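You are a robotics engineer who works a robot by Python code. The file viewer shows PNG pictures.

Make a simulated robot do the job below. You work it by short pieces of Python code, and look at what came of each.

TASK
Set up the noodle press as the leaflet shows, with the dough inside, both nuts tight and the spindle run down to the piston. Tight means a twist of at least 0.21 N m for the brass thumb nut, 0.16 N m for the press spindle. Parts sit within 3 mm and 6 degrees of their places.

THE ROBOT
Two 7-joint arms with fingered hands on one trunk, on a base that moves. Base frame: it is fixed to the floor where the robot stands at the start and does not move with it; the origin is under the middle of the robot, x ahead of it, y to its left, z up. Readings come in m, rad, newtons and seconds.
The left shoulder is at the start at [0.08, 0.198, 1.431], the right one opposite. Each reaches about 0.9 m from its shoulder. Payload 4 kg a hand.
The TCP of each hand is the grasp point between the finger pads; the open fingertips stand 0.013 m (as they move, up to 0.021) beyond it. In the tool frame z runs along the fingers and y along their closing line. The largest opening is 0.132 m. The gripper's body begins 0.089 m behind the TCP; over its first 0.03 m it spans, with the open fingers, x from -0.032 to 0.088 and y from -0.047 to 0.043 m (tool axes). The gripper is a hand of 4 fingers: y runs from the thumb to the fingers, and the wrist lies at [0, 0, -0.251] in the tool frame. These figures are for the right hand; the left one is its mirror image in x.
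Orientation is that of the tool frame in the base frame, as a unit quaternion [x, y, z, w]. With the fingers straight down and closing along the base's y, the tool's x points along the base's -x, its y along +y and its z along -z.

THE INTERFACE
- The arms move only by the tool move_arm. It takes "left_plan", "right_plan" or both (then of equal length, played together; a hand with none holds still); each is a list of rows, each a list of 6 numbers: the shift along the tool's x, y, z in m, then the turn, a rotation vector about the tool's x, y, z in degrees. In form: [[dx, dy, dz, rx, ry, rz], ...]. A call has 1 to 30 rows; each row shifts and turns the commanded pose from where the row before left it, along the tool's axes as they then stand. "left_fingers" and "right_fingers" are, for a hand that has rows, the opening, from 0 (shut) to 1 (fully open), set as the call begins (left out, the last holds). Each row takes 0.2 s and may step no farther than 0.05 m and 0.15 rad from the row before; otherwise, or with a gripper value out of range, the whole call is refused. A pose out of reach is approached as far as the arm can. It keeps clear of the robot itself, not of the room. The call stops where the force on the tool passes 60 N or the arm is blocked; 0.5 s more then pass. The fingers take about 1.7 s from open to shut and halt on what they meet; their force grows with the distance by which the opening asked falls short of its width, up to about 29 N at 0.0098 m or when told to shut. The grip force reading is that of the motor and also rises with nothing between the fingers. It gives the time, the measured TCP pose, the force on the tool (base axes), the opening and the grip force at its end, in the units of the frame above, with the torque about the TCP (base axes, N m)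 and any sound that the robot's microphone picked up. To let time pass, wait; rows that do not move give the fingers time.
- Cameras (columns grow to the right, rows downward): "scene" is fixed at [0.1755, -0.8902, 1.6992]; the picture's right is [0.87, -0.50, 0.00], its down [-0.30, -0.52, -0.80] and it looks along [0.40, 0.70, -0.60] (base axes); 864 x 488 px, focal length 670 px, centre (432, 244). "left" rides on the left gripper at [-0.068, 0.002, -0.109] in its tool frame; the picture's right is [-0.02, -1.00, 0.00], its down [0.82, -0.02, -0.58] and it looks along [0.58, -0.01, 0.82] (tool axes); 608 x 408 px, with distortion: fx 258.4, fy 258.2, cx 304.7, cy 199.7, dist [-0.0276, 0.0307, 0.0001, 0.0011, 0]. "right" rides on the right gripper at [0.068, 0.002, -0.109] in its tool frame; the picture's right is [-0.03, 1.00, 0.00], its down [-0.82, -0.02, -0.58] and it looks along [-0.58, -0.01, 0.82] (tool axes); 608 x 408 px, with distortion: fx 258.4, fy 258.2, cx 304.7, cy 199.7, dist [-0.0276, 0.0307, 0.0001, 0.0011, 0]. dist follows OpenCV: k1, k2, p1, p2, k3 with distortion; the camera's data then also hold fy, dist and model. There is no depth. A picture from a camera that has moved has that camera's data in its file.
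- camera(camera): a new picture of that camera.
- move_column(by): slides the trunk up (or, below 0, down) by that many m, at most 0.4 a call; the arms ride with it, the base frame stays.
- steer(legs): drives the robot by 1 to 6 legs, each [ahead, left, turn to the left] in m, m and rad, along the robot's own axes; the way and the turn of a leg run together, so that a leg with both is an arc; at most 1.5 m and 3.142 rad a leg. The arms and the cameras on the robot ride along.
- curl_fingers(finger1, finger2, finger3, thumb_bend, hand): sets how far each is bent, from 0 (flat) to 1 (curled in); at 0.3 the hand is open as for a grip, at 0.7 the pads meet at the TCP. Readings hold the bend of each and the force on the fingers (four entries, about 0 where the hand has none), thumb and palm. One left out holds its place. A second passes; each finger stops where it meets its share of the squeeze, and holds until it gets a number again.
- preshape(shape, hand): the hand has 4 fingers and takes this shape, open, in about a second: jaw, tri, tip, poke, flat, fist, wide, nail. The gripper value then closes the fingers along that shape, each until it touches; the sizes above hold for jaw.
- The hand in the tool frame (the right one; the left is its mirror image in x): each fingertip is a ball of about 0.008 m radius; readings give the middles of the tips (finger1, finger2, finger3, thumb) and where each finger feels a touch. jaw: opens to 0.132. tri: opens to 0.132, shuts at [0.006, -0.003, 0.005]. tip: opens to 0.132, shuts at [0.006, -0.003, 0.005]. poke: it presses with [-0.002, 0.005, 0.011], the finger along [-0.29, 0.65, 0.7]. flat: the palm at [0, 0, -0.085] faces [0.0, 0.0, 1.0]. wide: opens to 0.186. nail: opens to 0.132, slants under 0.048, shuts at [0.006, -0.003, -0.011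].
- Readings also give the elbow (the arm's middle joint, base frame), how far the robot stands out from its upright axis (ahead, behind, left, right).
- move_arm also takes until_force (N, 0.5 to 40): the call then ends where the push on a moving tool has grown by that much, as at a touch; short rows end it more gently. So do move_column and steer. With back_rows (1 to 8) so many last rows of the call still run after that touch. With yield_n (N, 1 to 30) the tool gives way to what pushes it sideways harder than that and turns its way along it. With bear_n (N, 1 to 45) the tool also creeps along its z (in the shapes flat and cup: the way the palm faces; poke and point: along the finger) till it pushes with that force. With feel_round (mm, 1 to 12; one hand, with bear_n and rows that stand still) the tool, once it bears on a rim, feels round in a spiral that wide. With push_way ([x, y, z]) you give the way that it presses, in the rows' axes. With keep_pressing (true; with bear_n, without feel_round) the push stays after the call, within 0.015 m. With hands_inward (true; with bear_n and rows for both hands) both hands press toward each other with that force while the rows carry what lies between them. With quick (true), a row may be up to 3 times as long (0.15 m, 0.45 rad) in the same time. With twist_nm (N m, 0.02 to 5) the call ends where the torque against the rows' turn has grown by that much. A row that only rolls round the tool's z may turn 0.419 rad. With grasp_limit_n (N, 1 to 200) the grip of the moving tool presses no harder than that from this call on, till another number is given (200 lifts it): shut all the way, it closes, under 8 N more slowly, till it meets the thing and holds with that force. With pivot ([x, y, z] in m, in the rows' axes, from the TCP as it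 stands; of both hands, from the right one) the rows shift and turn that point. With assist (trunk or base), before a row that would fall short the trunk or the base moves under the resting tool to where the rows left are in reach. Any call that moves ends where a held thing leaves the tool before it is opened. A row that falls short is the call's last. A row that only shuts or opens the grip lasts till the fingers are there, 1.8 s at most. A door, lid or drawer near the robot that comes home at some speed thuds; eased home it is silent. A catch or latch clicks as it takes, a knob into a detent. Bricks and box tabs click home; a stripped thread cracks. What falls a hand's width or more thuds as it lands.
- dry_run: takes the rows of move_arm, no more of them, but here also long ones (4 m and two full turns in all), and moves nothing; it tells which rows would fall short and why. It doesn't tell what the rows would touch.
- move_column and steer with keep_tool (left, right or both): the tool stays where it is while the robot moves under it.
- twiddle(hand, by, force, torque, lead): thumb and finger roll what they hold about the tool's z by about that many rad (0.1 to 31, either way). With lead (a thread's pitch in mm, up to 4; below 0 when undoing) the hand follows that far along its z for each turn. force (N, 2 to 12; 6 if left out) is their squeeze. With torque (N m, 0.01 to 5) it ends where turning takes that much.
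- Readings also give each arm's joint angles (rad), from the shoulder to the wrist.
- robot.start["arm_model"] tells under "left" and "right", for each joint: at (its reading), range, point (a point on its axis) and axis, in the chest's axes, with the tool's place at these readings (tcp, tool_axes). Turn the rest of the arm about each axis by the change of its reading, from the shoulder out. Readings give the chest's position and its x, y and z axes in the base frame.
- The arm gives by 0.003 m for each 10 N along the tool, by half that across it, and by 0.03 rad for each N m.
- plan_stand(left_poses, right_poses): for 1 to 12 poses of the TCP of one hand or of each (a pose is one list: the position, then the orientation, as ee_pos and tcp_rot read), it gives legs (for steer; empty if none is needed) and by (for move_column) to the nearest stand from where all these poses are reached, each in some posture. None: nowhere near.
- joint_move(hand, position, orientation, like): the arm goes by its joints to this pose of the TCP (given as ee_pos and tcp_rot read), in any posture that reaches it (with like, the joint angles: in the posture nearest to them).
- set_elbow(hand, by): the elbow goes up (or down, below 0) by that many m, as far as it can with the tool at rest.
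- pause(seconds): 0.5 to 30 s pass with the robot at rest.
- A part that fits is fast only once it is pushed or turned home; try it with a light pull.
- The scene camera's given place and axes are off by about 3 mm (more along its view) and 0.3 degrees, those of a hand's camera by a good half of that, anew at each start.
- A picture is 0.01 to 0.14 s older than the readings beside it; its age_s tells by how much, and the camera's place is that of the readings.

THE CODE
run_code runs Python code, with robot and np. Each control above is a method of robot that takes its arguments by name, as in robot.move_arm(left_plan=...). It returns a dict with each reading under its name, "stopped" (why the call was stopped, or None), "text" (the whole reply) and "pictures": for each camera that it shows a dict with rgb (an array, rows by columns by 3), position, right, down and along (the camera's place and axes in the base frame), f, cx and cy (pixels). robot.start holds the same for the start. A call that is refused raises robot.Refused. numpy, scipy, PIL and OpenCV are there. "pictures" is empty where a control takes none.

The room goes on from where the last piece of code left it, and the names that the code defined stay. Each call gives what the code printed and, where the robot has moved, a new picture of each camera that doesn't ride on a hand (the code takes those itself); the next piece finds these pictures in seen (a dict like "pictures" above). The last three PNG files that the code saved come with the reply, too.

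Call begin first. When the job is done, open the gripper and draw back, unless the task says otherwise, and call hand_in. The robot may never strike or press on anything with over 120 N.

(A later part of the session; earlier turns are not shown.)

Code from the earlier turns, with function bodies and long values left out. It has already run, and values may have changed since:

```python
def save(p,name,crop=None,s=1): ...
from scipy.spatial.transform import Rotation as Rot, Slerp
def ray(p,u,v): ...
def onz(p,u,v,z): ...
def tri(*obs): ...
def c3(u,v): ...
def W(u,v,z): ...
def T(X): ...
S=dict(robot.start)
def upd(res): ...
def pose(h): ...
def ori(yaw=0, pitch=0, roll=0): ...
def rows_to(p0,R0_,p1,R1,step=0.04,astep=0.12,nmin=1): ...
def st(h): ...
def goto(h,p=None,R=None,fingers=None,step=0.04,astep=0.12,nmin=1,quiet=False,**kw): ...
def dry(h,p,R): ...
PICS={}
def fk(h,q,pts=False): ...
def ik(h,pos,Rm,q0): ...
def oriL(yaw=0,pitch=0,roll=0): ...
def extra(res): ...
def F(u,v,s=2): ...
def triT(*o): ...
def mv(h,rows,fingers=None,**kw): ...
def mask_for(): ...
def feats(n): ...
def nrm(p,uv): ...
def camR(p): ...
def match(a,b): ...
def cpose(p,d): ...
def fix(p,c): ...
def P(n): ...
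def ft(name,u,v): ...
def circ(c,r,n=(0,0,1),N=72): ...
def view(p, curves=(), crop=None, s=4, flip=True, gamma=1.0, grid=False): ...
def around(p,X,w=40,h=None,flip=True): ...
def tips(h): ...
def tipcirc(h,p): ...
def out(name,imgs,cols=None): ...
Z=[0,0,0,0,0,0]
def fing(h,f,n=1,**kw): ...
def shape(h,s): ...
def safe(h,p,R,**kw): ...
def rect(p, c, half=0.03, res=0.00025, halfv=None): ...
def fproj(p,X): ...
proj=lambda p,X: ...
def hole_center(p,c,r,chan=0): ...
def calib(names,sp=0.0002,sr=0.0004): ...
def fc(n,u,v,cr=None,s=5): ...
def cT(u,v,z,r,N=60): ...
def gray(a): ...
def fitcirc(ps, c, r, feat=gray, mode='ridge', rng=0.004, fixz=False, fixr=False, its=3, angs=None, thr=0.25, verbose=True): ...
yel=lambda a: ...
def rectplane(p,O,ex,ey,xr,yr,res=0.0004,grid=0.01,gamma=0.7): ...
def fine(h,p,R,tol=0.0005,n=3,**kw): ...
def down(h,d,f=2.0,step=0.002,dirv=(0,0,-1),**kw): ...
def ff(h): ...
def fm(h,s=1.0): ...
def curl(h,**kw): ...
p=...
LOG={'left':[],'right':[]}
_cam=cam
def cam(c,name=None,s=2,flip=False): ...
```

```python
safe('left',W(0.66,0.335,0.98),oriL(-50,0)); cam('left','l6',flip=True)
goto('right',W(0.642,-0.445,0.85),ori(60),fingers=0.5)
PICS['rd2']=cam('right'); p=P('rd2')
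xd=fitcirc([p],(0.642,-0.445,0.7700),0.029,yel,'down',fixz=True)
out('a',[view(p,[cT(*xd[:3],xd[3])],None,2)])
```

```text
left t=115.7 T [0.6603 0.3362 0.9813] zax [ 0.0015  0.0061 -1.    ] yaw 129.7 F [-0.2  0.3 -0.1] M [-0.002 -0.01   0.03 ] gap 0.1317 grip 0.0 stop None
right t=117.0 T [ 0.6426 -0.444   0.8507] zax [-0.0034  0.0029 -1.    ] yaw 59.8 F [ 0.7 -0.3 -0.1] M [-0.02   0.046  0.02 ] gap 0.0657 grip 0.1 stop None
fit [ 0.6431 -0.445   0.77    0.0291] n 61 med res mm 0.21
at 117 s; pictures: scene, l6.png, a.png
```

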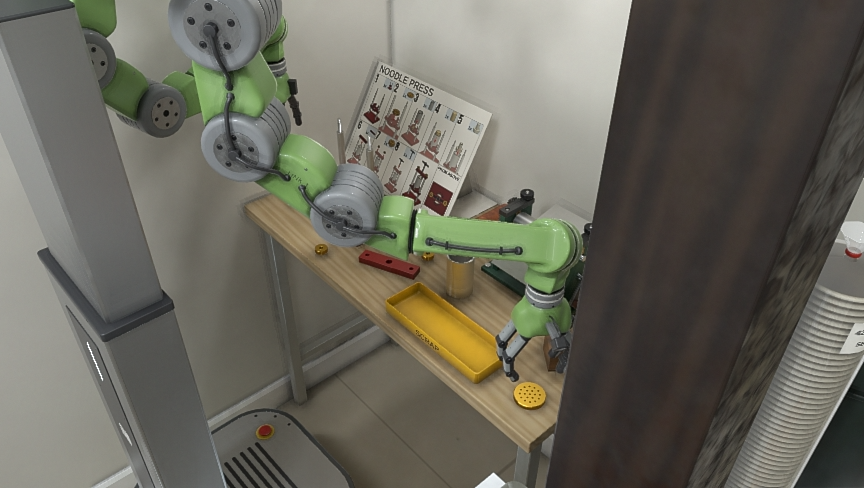

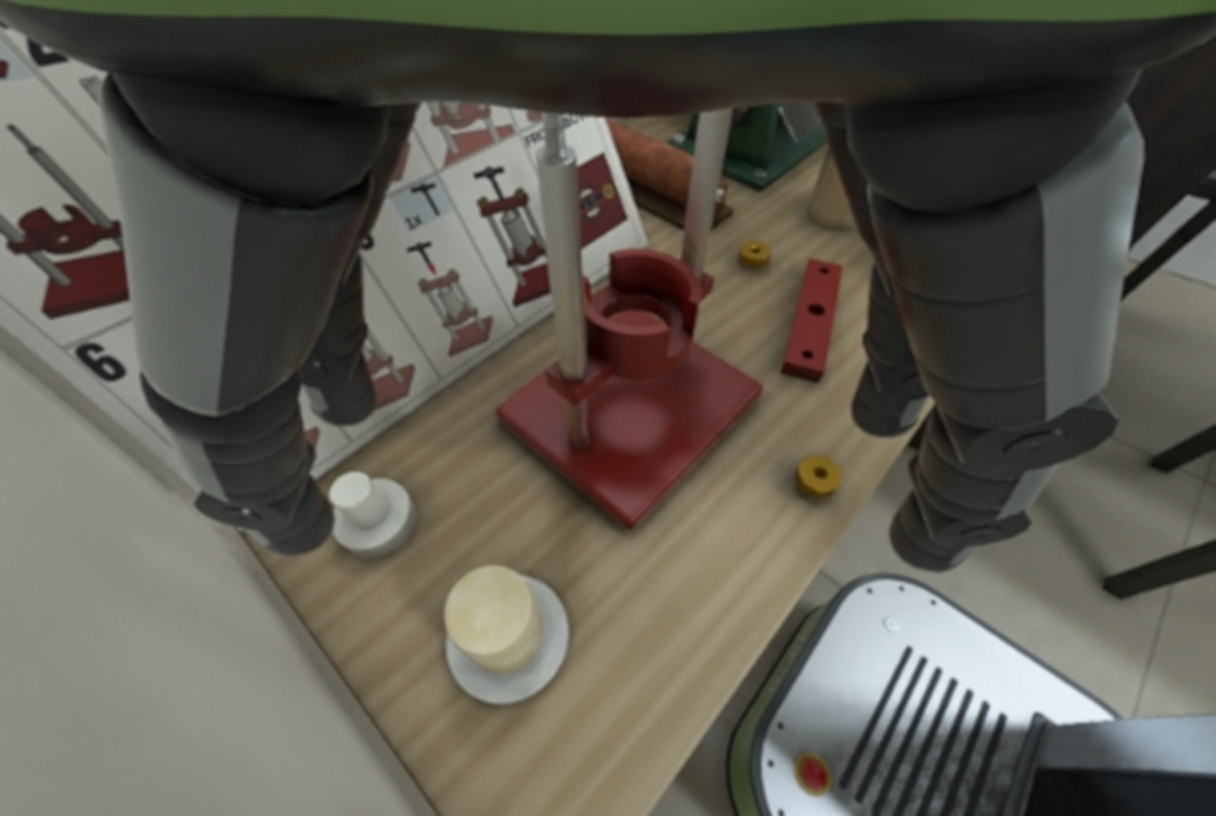

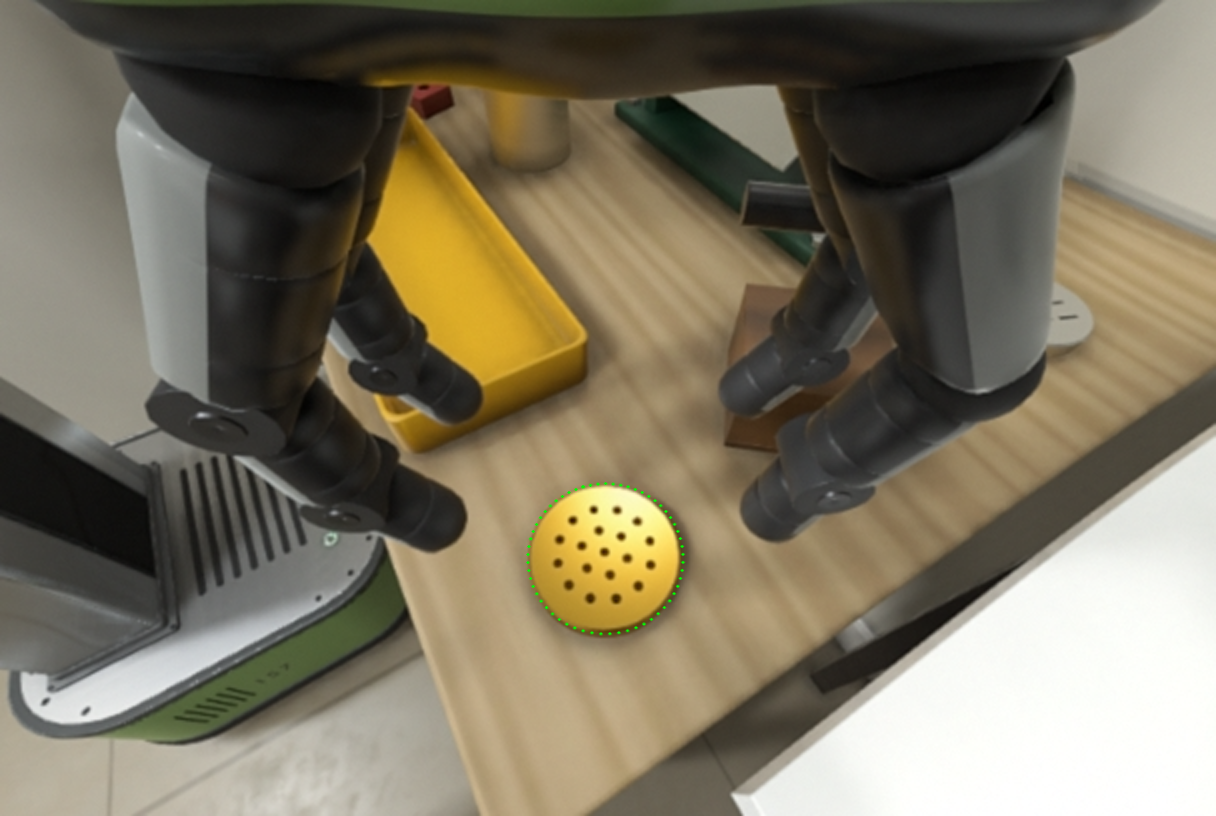

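```python
def mount(h):
    L_=np.array(LOG[h]); nom=np.array([0.068 if h=='right' else -0.068,0.002,-0.109])
    n=len(L_); t=(nom*6+L_[:,:3].sum(0))/(6+n)
    return t,Rot.from_rotvec(L_[:,3:].mean(0))
LOG['right']+= [np.array([0.0695,0.0012,-0.1084,-0.4798,-0.4924,1.5426]),np.array([0.0686,0.0005,-0.1112,-0.4794,-0.4935,1.5396])]
def tpose(raw,h):
    t,Rm=mount(h); R=Rot.from_matrix(camR(raw))*Rm.inv(); return raw['position']-R.apply(t),R
def intool(raw,h,XT):
    p0,R=tpose(raw,h); return R.inv().apply(W(*XT)-p0)
def rel(h,d,rv=(0,0,0),step=0.01,nmin=1,**kw):
    n=max(nmin,int(np.ceil(np.linalg.norm(d)/step)),int(np.ceil(np.linalg.norm(rv)/7)))
    res=mv(h,[[float(x)/n for x in list(d)+list(rv)]]*n,**kw); st(h); return res
print(np.array(LOG['right']),np.array(LOG['left']))
d=intool(PICS['rd2'],'right',T(onz(P('rd2'),*F(604.5,552),0.770))); print(d)
rel('right',[d[0],d[1],d[2]-0.014],step=0.02)
res=down('right',0.02,2.0,0.001)
res=mv('right',[Z]*3,0.0,grasp_limit_n=13,bear_n=2); st('right'); ff('right')
res=mv('right',[[0,0,-0.003,0,0,0]]*4+[Z]*3); st('right'); ff('right'); print(S['right_mean force'],S['right_touch'])
PICS['rd3']=cam('right');p=P('rd3'); out('a',[view(p,tipcirc('right',p),(180,120,430,320),4)])
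```

```text
[[ 0.0674  0.0008 -0.1086 -0.4777 -0.4909  1.5425]
 [ 0.0676  0.0009 -0.1098 -0.4765 -0.4911  1.5419]
 [ 0.0685  0.001  -0.1081 -0.4782 -0.4907  1.5415]
 [ 0.0695  0.0012 -0.1084 -0.4798 -0.4924  1.5426]
 [ 0.0686  0.0005 -0.1112 -0.4794 -0.4935  1.5396]] [[-0.068   0.0011 -0.1102 -0.4778  0.4893 -1.5413]]
[ 0.0003 -0.0007  0.0796]
right t=118.2 T [ 0.6412 -0.4456  0.7835] zax [-0.0026  0.0011 -1.    ] yaw 59.7 F [-0.  -0.9  0.6] M [-0.002 -0.01   0.   ] gap 0.0658 grip 0.1 stop None
  >> ["stopped in row 11 (right hand): the force on the tool changed by as much as was asked; the commanded pose now lies on the row's line, as far along as the tool got"]
right t=120.8 T [ 0.642  -0.4452  0.7746] zax [-0.0026  0.0011 -1.    ] yaw 59.7 F [-0.  -0.1 -0.6] M [ 0.005  0.019 -0.01 ] gap 0.0658 grip 0.0 stop stopped in row 11 (right hand): the force on the tool changed by as much as was asked; the commanded pose now lies on the row's line, as far along as the tool got
right t=123.0 T [ 0.6412 -0.4448  0.777 ] zax [-0.0011 -0.0026 -1.    ] yaw 59.8 F [-0.7  0.6  2.7] M [-0.029  0.007  0.01 ] gap 0.0404 grip 12.6 stop None
right tips [[0.018, 0.0279, 0.0049], [-0.0181, 0.0296, 0.0049], [-0.0183, -0.0277, 0.0047], [0.0195, -0.0267, 0.005]] ff [10.5, 11.2, 10.2, 0.0, 10.0, 0.0] bend [0.58, 0.57, 0.58, 0.58]
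right t=125.3 T [ 0.6432 -0.4448  0.7856] zax [-0.0018 -0.0008 -1.    ] yaw 59.8 F [-0.5 -0.7 -1.7] M [0.005 0.019 0.01 ] gap 0.0364 grip 12.7 stop None
right tips [[0.0178, 0.0248, 0.0045], [-0.0172, 0.0256, 0.0047], [-0.0179, -0.0267, 0.0055], [0.0188, -0.0217, 0.0043]] ff [9.5, 10.1, 10.1, 0.1, 7.4, 0.1] bend [0.6, 0.59, 0.59, 0.6]
[0.02, -0.11, -2.06] [[0.0134, 0.0242, 0.0131], [-0.0132, 0.0252, 0.013], [-0.0141, -0.0262, 0.0124], [0.015, -0.0236, 0.0131]]
at 125 s; pictures: scene, a.png
```

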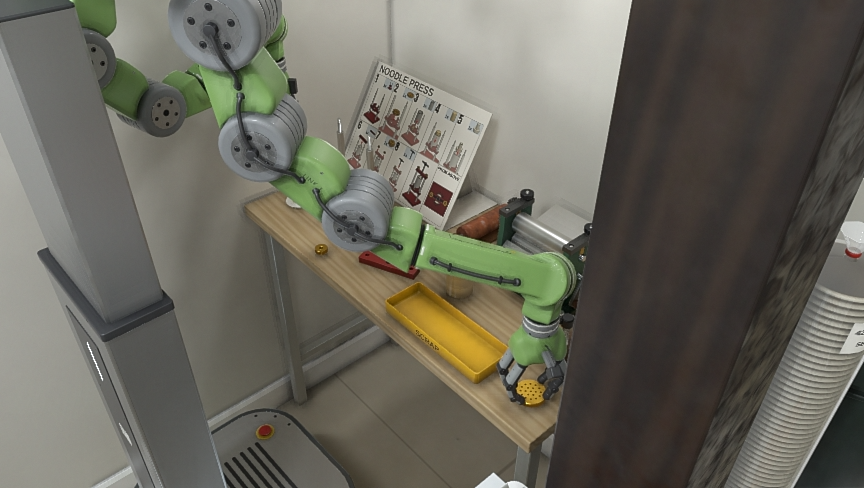

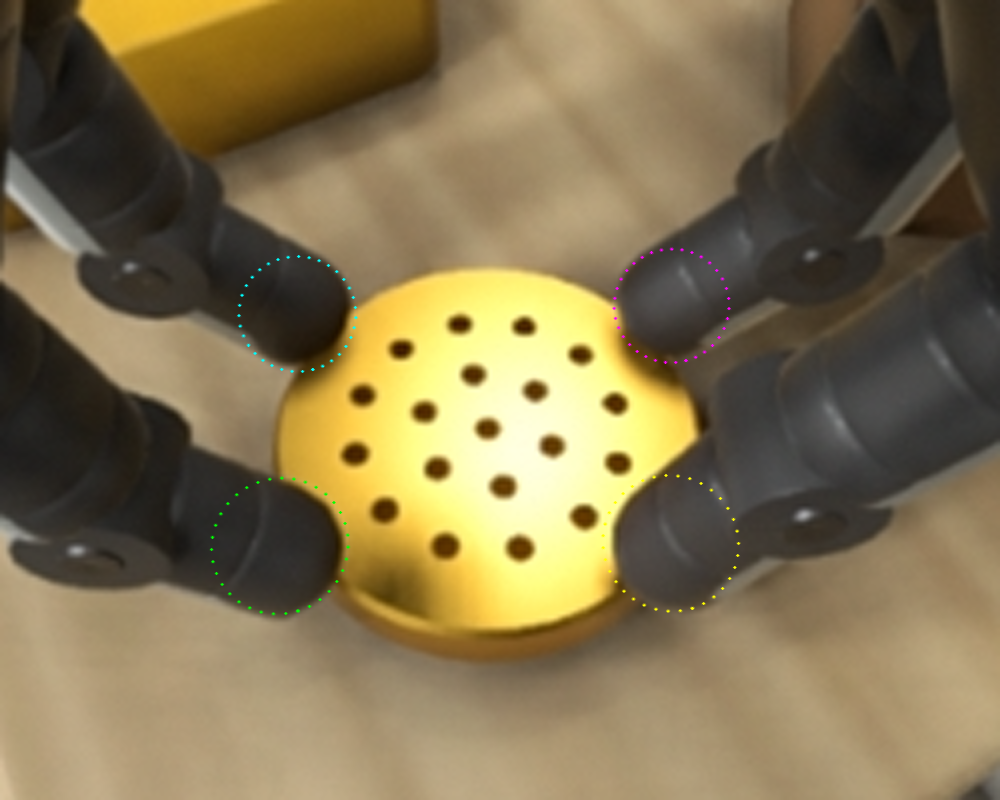

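```python
res=down('right',0.015,2.5,0.001)
fing('right',0.48); ff('right')
res=down('right',0.015,2.0,0.001)
res=mv('right',[Z]*3,0.0,grasp_limit_n=9,bear_n=4); st('right'); ff('right');print(S['right_touch'])
res=mv('right',[[0,0,-0.003,0,0,0]]*4+[Z]*3); st('right'); ff('right'); print(S['right_mean force'],S['right_touch'])
PICS['rd3']=cam('right');p=P('rd3'); out('a',[view(p,tipcirc('right',p),(180,120,430,320),4)])
```

```text
>> ["stopped in row 8 (right hand): the force on the tool changed by as much as was asked; the commanded pose now lies on the row's line, as far along as the tool got"]
right t=127.3 T [ 0.6422 -0.4473  0.7813] zax [-0.0018 -0.0008 -1.    ] yaw 59.8 F [ 0.7  0.2 -2.2] M [ 0.015 -0.024  0.03 ] gap 0.0364 grip 12.8 stop stopped in row 8 (right hand): the force on the tool changed by as much as was asked; the commanded pose now lies on the row's line, as far along as the tool got
right tips [[0.0178, 0.04, 0.0046], [-0.0184, 0.0396, 0.0065], [-0.0173, -0.0404, 0.0046], [0.0184, -0.039, 0.006]] ff [0.1, 0.0, 0.0, 0.0, 0.0, 0.0] bend [0.51, 0.51, 0.51, 0.51]
  >> ["stopped in row 10 (right hand): the force on the tool changed by as much as was asked; the commanded pose now lies on the row's line, as far along as the tool got"]
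right t=130.9 T [ 0.6421 -0.4461  0.7742] zax [-0.0018 -0.0008 -1.    ] yaw 59.8 F [-0.4 -0.1 -0.2] M [-0.005 -0.019  0.03 ] gap 0.0634 grip 0.0 stop stopped in row 10 (right hand): the force on the tool changed by as much as was asked; the commanded pose now lies on the row's line, as far along as the tool got
right t=133.1 T [ 0.6422 -0.446   0.7738] zax [-0.0011 -0.0026 -1.    ] yaw 59.8 F [-1.  -0.8  4.2] M [-0.022 -0.005  0.02 ] gap 0.0427 grip 9.1 stop None
right tips [[0.0173, 0.0284, 0.0048], [-0.0176, 0.0285, 0.0048], [-0.0181, -0.0284, 0.005], [0.0187, -0.0291, 0.005]] ff [8.9, 9.0, 8.3, 0.0, 8.3, 0.0] bend [0.58, 0.57, 0.57, 0.57]
[[0.0145, 0.0247, 0.0053], [-0.0151, 0.0243, 0.0048], [-0.015, -0.0254, 0.0049], [0.0147, -0.0245, 0.005]]
right t=134.6 T [ 0.6428 -0.4452  0.785 ] zax [-0.0018 -0.0008 -1.    ] yaw 59.8 F [ 0.5 -0.5 -2.4] M [ 0.    0.   -0.03] gap 0.0429 grip 8.3 stop None
right tips [[0.0173, 0.0284, 0.0048], [-0.0176, 0.0285, 0.0048], [-0.0181, -0.0284, 0.005], [0.0187, -0.0291, 0.005]] ff [7.6, 8.0, 7.7, 0.1, 7.5, 0.0] bend [0.58, 0.57, 0.57, 0.57]
[-0.06, -0.15, -1.97] [[0.0155, 0.0247, 0.0062], [-0.0158, 0.0233, 0.0067], [-0.0151, -0.0244, 0.0061], [0.0146, -0.0249, 0.0064]]
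at 135 s; pictures: scene, a.png
```

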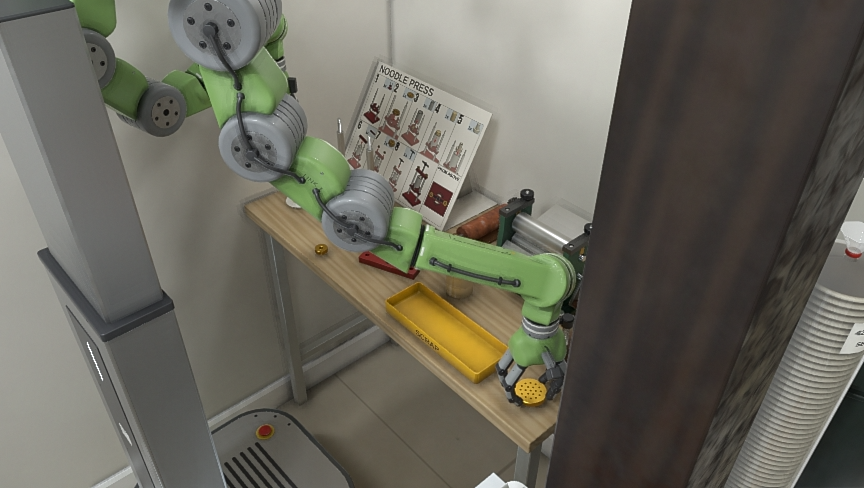

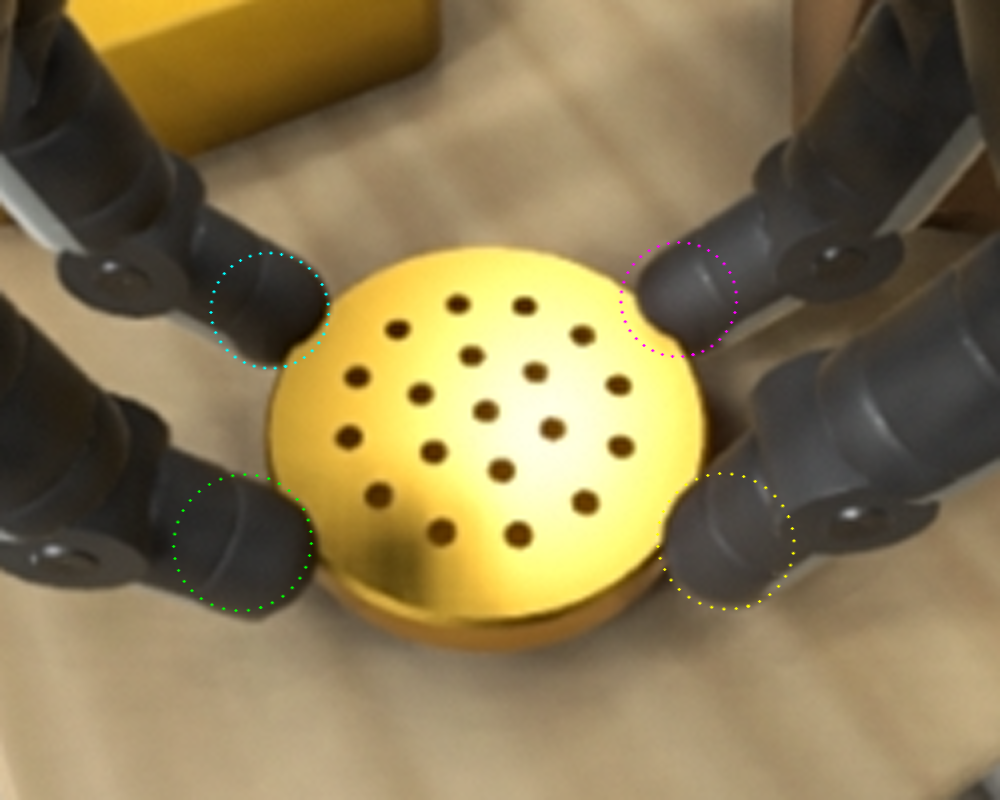

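```python
print(fm('right',6)); print(S['right_finger_gap'],S['right_touch'])
goto('right',W(0.642,-0.44,0.83),step=0.008); print(S['right_touch'])
ok=S['right_finger_gap']>0.041
if ok:
    goto('right',W(0.64,-0.25,0.88),step=0.015); print(S['right_touch']); cam('right')
    goto('right',W(0.66,-0.04,0.90),step=0.015); print(S['right_touch']); PICS['rd4']=cam('right')
    out('a',[view(P('rd4'),[],None,2)])
```

```text
[-0.1206 -0.0739 -2.    ]
0.042 [[0.0149, 0.0243, 0.0055], [-0.0154, 0.0244, 0.0067], [-0.015, -0.0247, 0.006], [0.0165, -0.0239, 0.0061]]
  >> ['stopped in row 3 (right hand): the held thing left the tool; the commanded pose is now the measured one']
right t=141.7 T [ 0.6422 -0.4434  0.7954] zax [-0.0018 -0.0008 -1.    ] yaw 59.8 F [ 0.1  0.9 -0.6] M [0.041 0.    0.   ] gap 0.0148 grip 0.1 stop stopped in row 3 (right hand): the held thing left the tool; the commanded pose is now the measured one
[[0.0149, 0.0243, 0.0055], [-0.0154, 0.0244, 0.0067], [-0.015, -0.0247, 0.006], [0.0165, -0.0239, 0.0061]]
at 142 s; pictures: scene
```

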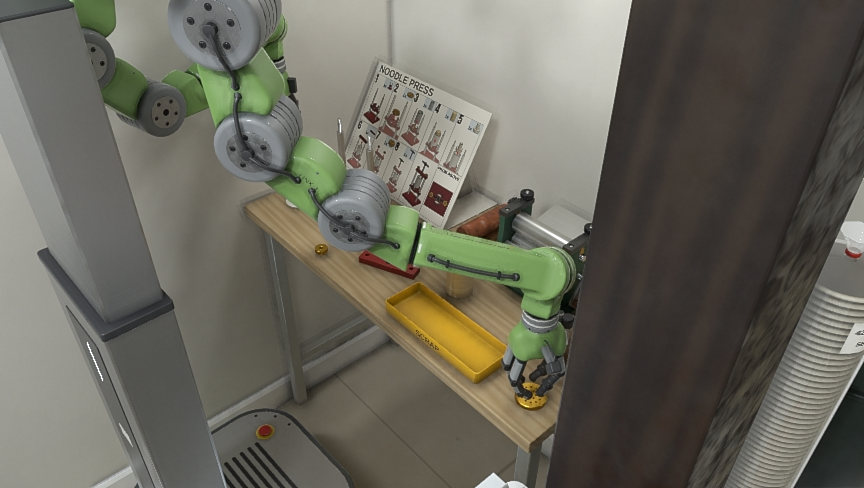

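```python
def upd(res):
    for k in('left_touch','right_touch'): S[k]=None
    for k,v in res.items():
        if k not in('pictures',): S[k]=v
    return res
rel('right',[0,0,-0.03])
shape('right','nail')
for f in(0.44,0.41,0.385,0.36):
    fing('right',f); print(f,S['right_finger_gap']); ff('right')
fing('right',0.40)
PICS['rd5']=cam('right'); p=P('rd5')
xd=fitcirc([p],(0.642,-0.445,0.7700),0.029,yel,'down',fixz=True,rng=0.006)
out('a',[view(p,[cT(*xd[:3],xd[3])],(130,100,480,360),3,gamma=0.7)])
```

```text
right t=143.1 T [ 0.6418 -0.4425  0.8275] zax [-0.0011 -0.0026 -1.    ] yaw 59.8 F [ 0.6  0.3 -0.5] M [ 0.002  0.01  -0.01 ] gap 0.0 grip 8.7 stop None
0.44 0.0585
right tips [[0.0182, 0.0368, -0.0043], [-0.0179, 0.0368, -0.0036], [-0.018, -0.0372, -0.0031], [0.0183, -0.0383, -0.0026]] ff [0.1, 0.0, 0.1, 0.0, 0.0, 0.0] bend [0.54, 0.54, 0.54, 0.4]
0.41 0.0557
right tips [[0.0176, 0.033, -0.006], [-0.0179, 0.0326, -0.0055], [-0.0177, -0.0325, -0.0058], [0.0179, -0.0345, -0.0057]] ff [0.1, 0.0, 0.0, 0.0, 0.0, 0.0] bend [0.58, 0.58, 0.58, 0.4]
0.385 0.0529
right tips [[0.0179, 0.0306, -0.007], [-0.0186, 0.031, -0.0074], [-0.0177, -0.031, -0.0071], [0.0183, -0.0308, -0.0076]] ff [0.1, 0.1, 0.0, 0.0, 0.1, 0.0] bend [0.59, 0.59, 0.59, 0.42]
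0.36 0.0482
right tips [[0.0176, 0.0314, -0.0111], [-0.0175, 0.0303, -0.011], [-0.0184, -0.0306, -0.0108], [0.0174, -0.032, -0.0094]] ff [0.0, 0.0, 0.0, 0.0, 0.0, 0.0] bend [0.59, 0.59, 0.59, 0.42]
fit [ 0.6432 -0.447   0.77    0.0293] n 60 med res mm 0.25
at 149 s; pictures: scene, a.png
```

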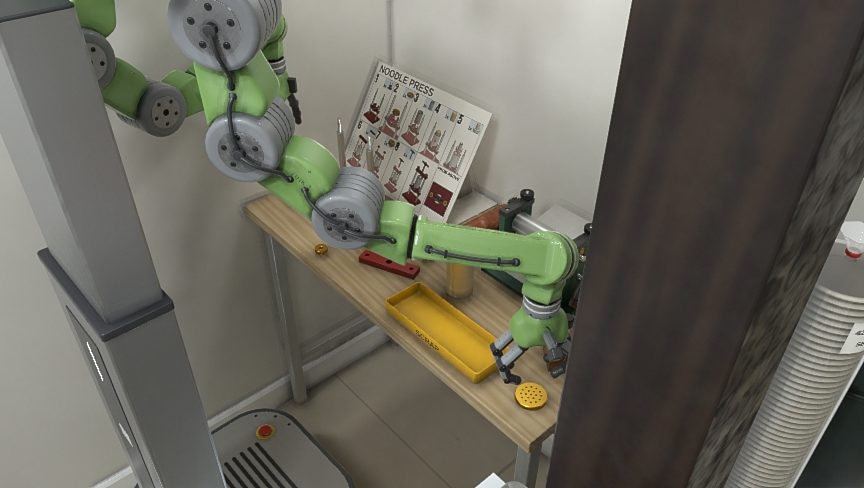

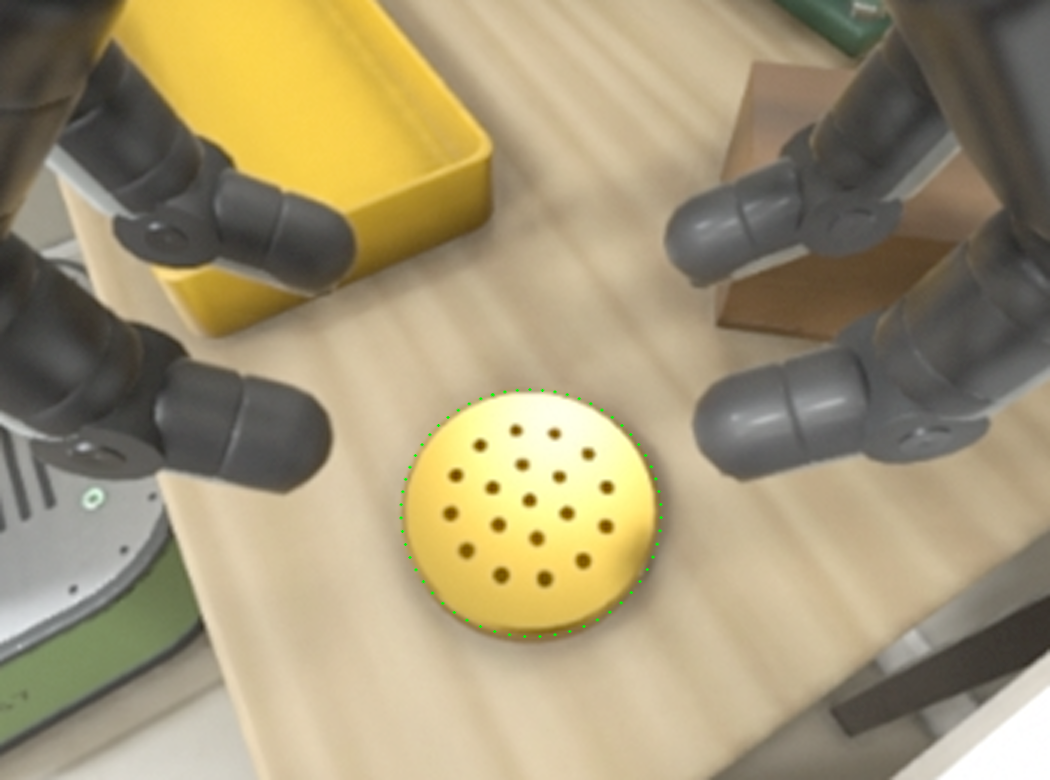

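```python
ff('right')
d=intool(PICS['rd5'],'right',T(onz(P('rd5'),607-(130+530/3),407-(100+500/3),0.770))); print(d)
rel('right',[d[0],d[1],d[2]-0.004],step=0.02)
res=down('right',0.02,2.0,0.001); ff('right')
res=mv('right',[Z]*2,0.365,bear_n=3); st('right'); ff('right');print(S['right_touch'])
res=mv('right',[Z]*3,bear_n=4); st('right'); ff('right');print(S['right_touch'])
p=fix(cam('right'),'r'); out('a',[view(p,[],(180,100,430,300),4,gamma=0.7)])
```

```text
right tips [[0.0188, 0.0355, -0.0073], [-0.0174, 0.0351, -0.0076], [-0.018, -0.0349, -0.0079], [0.0182, -0.0338, -0.0085]] ff [0.1, 0.1, 0.0, 0.0, 0.0, 0.0] bend [0.56, 0.56, 0.56, 0.4]
[ 0.0023 -0.0039  0.0576]
right t=150.4 T [ 0.644  -0.4482  0.7734] zax [-0.0008  0.0018 -1.    ] yaw 59.7 F [-0.7 -0.2  0.4] M [ 0.015 -0.065  0.01 ] gap 0.0522 grip 0.1 stop None
  >> ["stopped in row 15 (right hand): the force on the tool changed by as much as was asked; the commanded pose now lies on the row's line, as far along as the tool got"]
right t=153.8 T [ 0.6444 -0.4484  0.7623] zax [ 0.  0. -1.] yaw 59.7 F [ 0.1 -0.6  0. ] M [-0.017 -0.027 -0.03 ] gap 0.0524 grip 0.0 stop stopped in row 15 (right hand): the force on the tool changed by as much as was asked; the commanded pose now lies on the row's line, as far along as the tool got
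right tips [[0.0188, 0.0355, -0.0073], [-0.0174, 0.0351, -0.0076], [-0.0184, -0.0342, -0.0074], [0.0182, -0.0338, -0.0085]] ff [0.0, 0.0, 0.2, 0.0, 0.0, 0.1] bend [0.56, 0.56, 0.56, 0.4]
right t=154.9 T [ 0.6451 -0.4484  0.7581] zax [-0.0018 -0.0008 -1.    ] yaw 59.7 F [-1.3  0.7  1.9] M [-0.005 -0.019  0.   ] gap 0.0442 grip 3.5 stop None
right tips [[0.0183, 0.0293, -0.0099], [-0.0178, 0.0289, -0.0087], [-0.0178, -0.0295, -0.0081], [0.0181, -0.0296, -0.0093]] ff [3.3, 3.2, 4.7, 0.0, 2.3, 0.0] bend [0.61, 0.61, 0.6, 0.46]
[[0.0139, 0.0245, -0.0105], [-0.0156, 0.0247, -0.0097], [-0.0163, -0.0255, -0.0083], [0.016, -0.0239, -0.0074]]
right t=156.0 T [ 0.6454 -0.4482  0.7579] zax [-0.0018 -0.0008 -1.    ] yaw 59.7 F [ 0.1 -0.3  2.4] M [ 0.001 -0.082  0.01 ] gap 0.0463 grip 1.5 stop None
right tips [[0.0187, 0.0294, -0.0099], [-0.0177, 0.0297, -0.0101], [-0.0185, -0.0303, -0.0104], [0.0182, -0.0314, -0.0101]] ff [1.8, 0.7, 4.1, 0.0, 0.5, 0.0] bend [0.6, 0.6, 0.6, 0.43]
[[0.0153, 0.0247, -0.008], [-0.0151, 0.0243, -0.0101], [-0.0176, -0.025, -0.0058], [0.0161, -0.0249, -0.0092]]
at 156 s; pictures: scene, a.png
```

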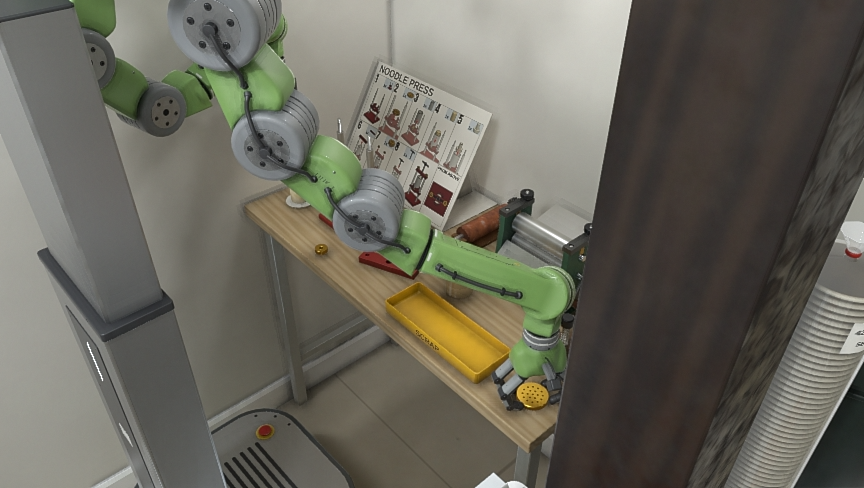

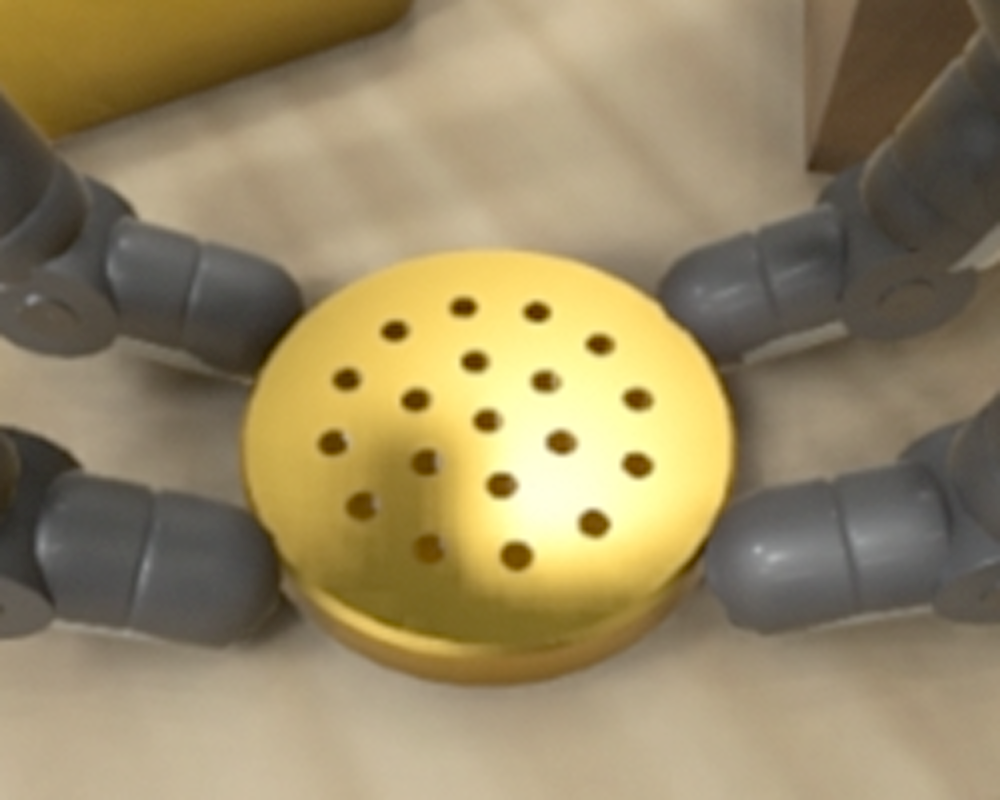

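```python
res=mv('right',[Z]*3,0.0,grasp_limit_n=7,bear_n=4); st('right'); ff('right');print(S['right_touch'])
res=mv('right',[[0,0,-0.002,0,0,0]]*3+[Z]*2); st('right'); ff('right'); print(S['right_touch'])
ims=[view(fix(cam('right'),'r'),[],(180,100,430,300),3,gamma=0.7)]
for i in range(3):
    print(fm('right',5),S['right_finger_gap'],S['right_touch'])
ims.append(view(fix(cam('right'),'r'),[],(180,100,430,300),3,gamma=0.7)); out('a',ims)
```

```text
right t=157.3 T [ 0.6452 -0.4478  0.7568] zax [-0.0018 -0.0008 -1.    ] yaw 59.7 F [-1.   0.6  5.3] M [-0.012 -0.007 -0.01 ] gap 0.0429 grip 7.2 stop None
right tips [[0.0178, 0.0285, -0.0125], [-0.0185, 0.0292, -0.0116], [-0.0182, -0.0286, -0.0118], [0.0175, -0.0298, -0.0107]] ff [6.9, 6.8, 6.7, 0.0, 7.7, 0.0] bend [0.61, 0.62, 0.61, 0.44]
[[0.0163, 0.025, -0.0103], [-0.0157, 0.0241, -0.0103], [-0.0154, -0.0236, -0.0094], [0.0157, -0.0267, -0.0062]]
right t=158.4 T [ 0.6449 -0.4461  0.7607] zax [-0.0026  0.0011 -1.    ] yaw 59.7 F [-0.3 -0.  -2.3] M [0. 0. 0.] gap 0.0425 grip 6.7 stop None
right tips [[0.0184, 0.0288, -0.0107], [-0.0185, 0.0292, -0.0116], [-0.0182, -0.0298, -0.0107], [0.0175, -0.0298, -0.0107]] ff [5.7, 5.3, 5.9, 0.1, 5.5, 0.0] bend [0.61, 0.62, 0.61, 0.44]
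[[0.0147, 0.0235, -0.0107], [-0.0159, 0.0246, -0.011], [-0.0146, -0.0238, -0.0112], [0.0142, -0.0244, -0.0077]]
[-0.3345 -0.5367 -2.9   ] 0.0425 [[0.0155, 0.0234, -0.011], [-0.0164, 0.0244, -0.0107], [-0.0151, -0.0242, -0.0112], [0.0144, -0.0256, -0.0069]]
[-0.7702 -0.6378 -1.7   ] 0.0425 [[0.0148, 0.0235, -0.0104], [-0.0162, 0.0241, -0.0105], [-0.0147, -0.0247, -0.0105], [0.0153, -0.0245, -0.0075]]
[-0.5095  0.0195 -1.8   ] 0.0421 [[0.0145, 0.024, -0.0114], [-0.0168, 0.0241, -0.0113], [-0.0153, -0.0242, -0.0106], [0.0159, -0.0245, -0.0072]]
at 173 s; pictures: scene, a.png
```

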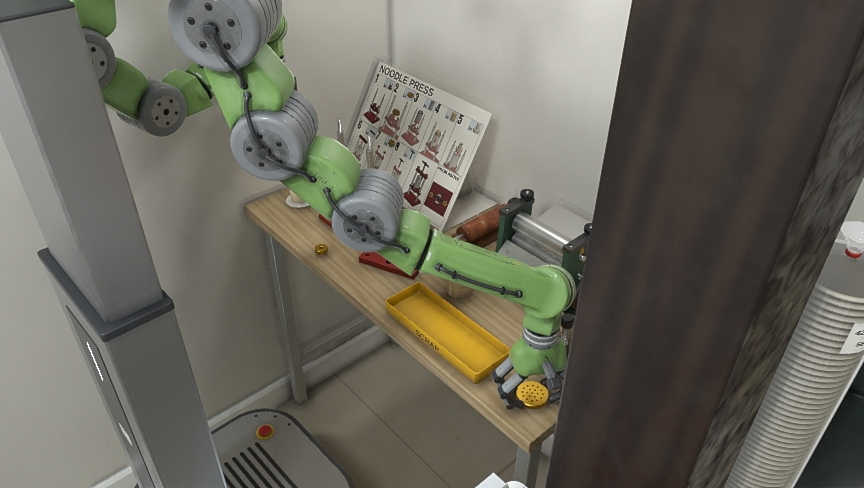

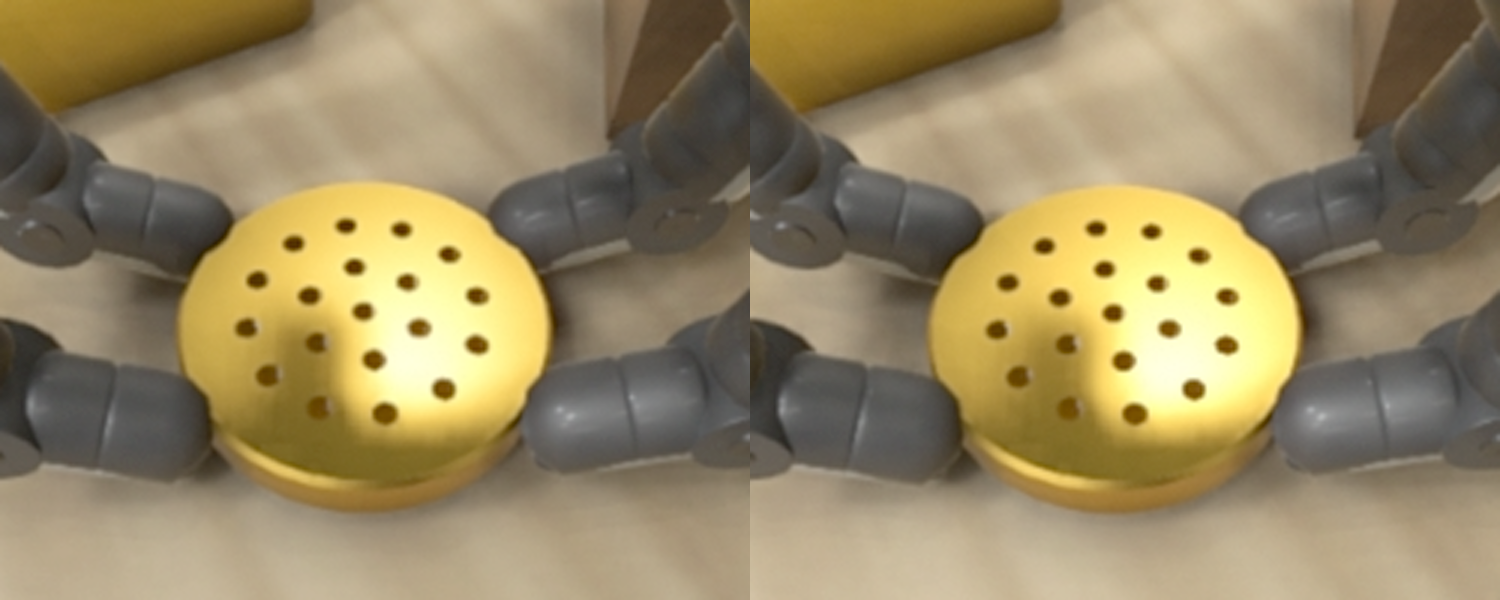

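```python
ims=[]
for i in range(3):
    fm('right',10);print(S['right_mean force'],S['right_finger_gap'],S['right_touch'])
    ims.append(view(fix(cam('right'),'r'),[],(210,130,400,290),3,gamma=0.7))
out('a',ims)
```

```text
[-0.02, -0.05, -2.07] 0.0421 [[0.0148, 0.0235, -0.0117], [-0.0157, 0.0223, -0.0103], [-0.0152, -0.0239, -0.0113], [0.0147, -0.0253, -0.0081]]
[0.0, -0.05, -2.09] 0.0421 [[0.015, 0.0241, -0.0104], [-0.0156, 0.024, -0.0096], [-0.0151, -0.0237, -0.0111], [0.0152, -0.0251, -0.007]]
[-0.07, -0.06, -2.11] 0.0423 [[0.014, 0.0237, -0.0111], [-0.0166, 0.0234, -0.0114], [-0.0156, -0.0241, -0.0112], [0.0148, -0.025, -0.007]]
at 203 s; pictures: scene, a.png
```

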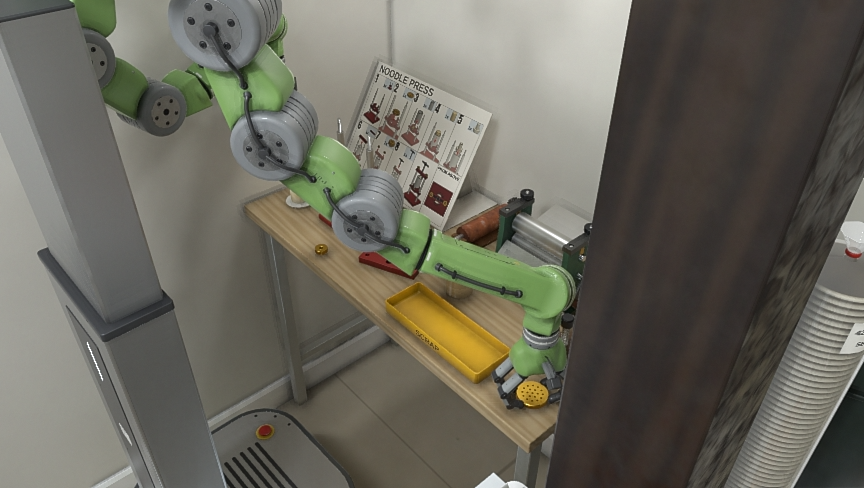

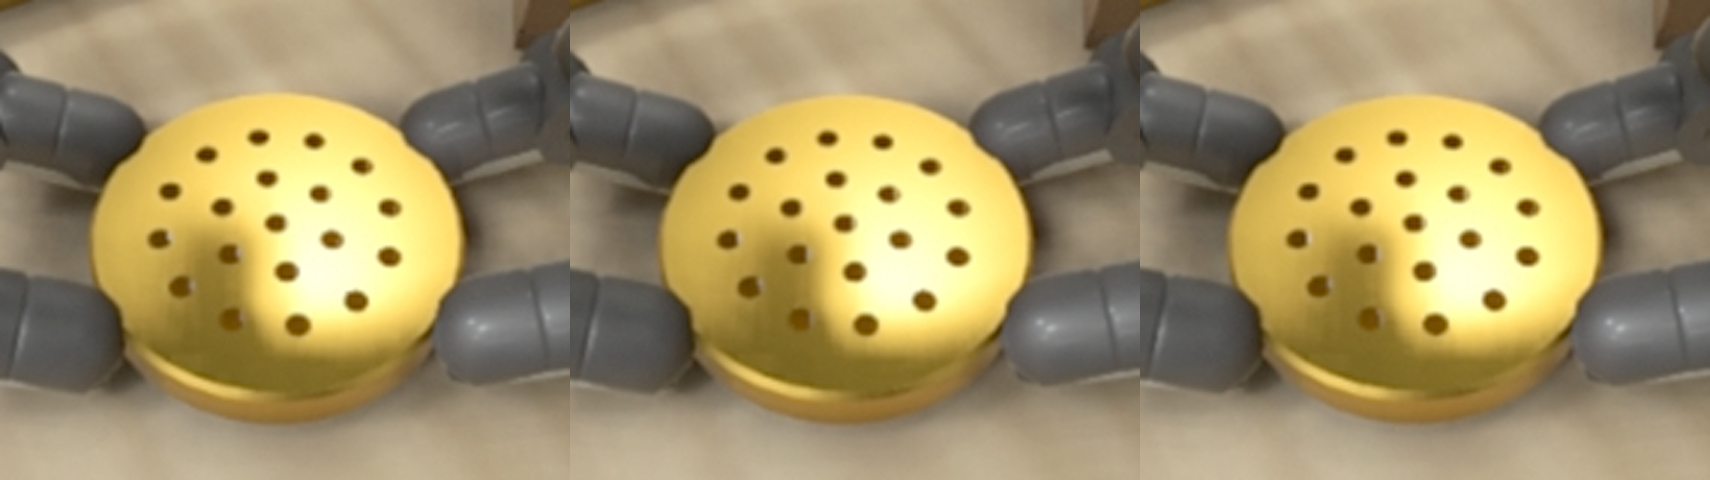

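```python
shape('left','nail'); fing('left',0.33); print(S['left_finger_gap']); ff('left')
curl('left',finger2=0.55,thumb_bend=0.40)
curl('left',finger2=0.50,thumb_bend=0.30)
curl('left',finger2=0.42,thumb_bend=0.42)
curl('left',finger1=0.57,finger3=0.57)
curl('left',finger1=0.53,finger3=0.53)
shape('left','jaw')
```

```text
0.0422
left tips [[-0.0178, 0.0303, -0.0118], [0.0179, 0.0295, -0.0108], [0.0182, -0.0304, -0.0114], [-0.0177, -0.0296, -0.0098]] ff [0.0, 0.0, 0.0, 0.0, 0.0, 0.0] bend [0.61, 0.61, 0.61, 0.44]
left tips [[-0.0178, 0.0303, -0.0118], [0.0185, 0.032, 0.0046], [0.0182, -0.0304, -0.0114], [-0.0183, -0.0536, 0.0037]] ff [0.1, 0.1, 0.1, 0.0, 0.0, 0.0] bend [0.61, 0.55, 0.61, 0.38]
 touch None None []
left tips [[-0.0178, 0.0303, -0.0118], [0.0181, 0.0401, 0.0054], [0.0182, -0.0304, -0.0114], [-0.0181, -0.0736, 0.0049]] ff [0.0, 0.1, 0.0, 0.0, 0.0, 0.1] bend [0.61, 0.5, 0.61, 0.32]
 touch None None []
left tips [[-0.0178, 0.0303, -0.0118], [0.0177, 0.0539, 0.005], [0.0182, -0.0304, -0.0114], [-0.0178, -0.0549, 0.0062]] ff [0.0, 0.0, 0.1, 0.1, 0.0, 0.0] bend [0.61, 0.42, 0.61, 0.4]
 touch None None []
left tips [[-0.0184, 0.025, 0.0017], [0.0177, 0.0539, 0.005], [0.0187, -0.0248, 0.002], [-0.0178, -0.0549, 0.0062]] ff [0.1, 0.0, 0.0, 0.0, 0.0, 0.0] bend [0.61, 0.42, 0.61, 0.44]
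 touch None None []
left tips [[-0.0178, 0.034, 0.0045], [0.0177, 0.0539, 0.005], [0.0179, -0.0344, 0.0048], [-0.0178, -0.0549, 0.0062]] ff [0.0, 0.0, 0.1, 0.1, 0.0, 0.0] bend [0.53, 0.42, 0.53, 0.44]
 touch None None []
at 216 s; pictures: scene
```

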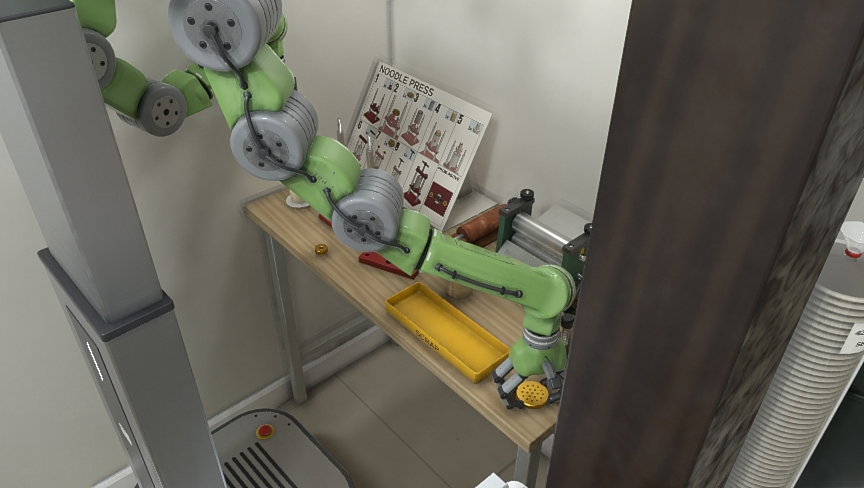

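```python
rel('right',[0,0,-0.015],step=0.005); print(S['right_touch'])
ims=[view(fix(cam('right'),'r'),[],(150,100,460,320),3,gamma=0.7)]
res=curl('right',finger2=0.33,thumb_bend=0.33)
fm('right',1); print(S['right_mean force']); ff('right')
ims.append(view(fix(cam('right'),'r'),[],(150,100,460,320),3,gamma=0.7)); out('a',ims)
```

```text
right t=216.8 T [ 0.6454 -0.4458  0.7763] zax [-0.0018 -0.0008 -1.    ] yaw 59.8 F [-0.1  0.  -1.8] M [-0.017  0.014  0.01 ] gap 0.0422 grip 7.0 stop None
[[0.015, 0.024, -0.0104], [-0.0157, 0.024, -0.0109], [-0.015, -0.0245, -0.0112], [0.0155, -0.0244, -0.0069]]
right tips [[0.0177, 0.0293, -0.0106], [-0.0175, 0.0337, -0.0091], [-0.0177, -0.0306, -0.0109], [0.0193, -0.0359, -0.0039]] ff [3.0, 0.0, 3.1, 0.0, 0.0, 0.0] bend [0.61, 0.57, 0.61, 0.41]
 touch [[0.0148, 0.0247, -0.0105], None, [-0.0152, -0.0234, -0.0117], None] None []
[-0.09, -0.06, -1.77]
right tips [[0.0177, 0.0293, -0.0106], [-0.0175, 0.0337, -0.0091], [-0.0177, -0.0306, -0.0109], [0.0185, -0.0365, -0.0031]] ff [3.0, 0.1, 3.0, 0.1, 0.0, 0.0] bend [0.61, 0.57, 0.61, 0.42]
at 219 s; pictures: scene, a.png
```

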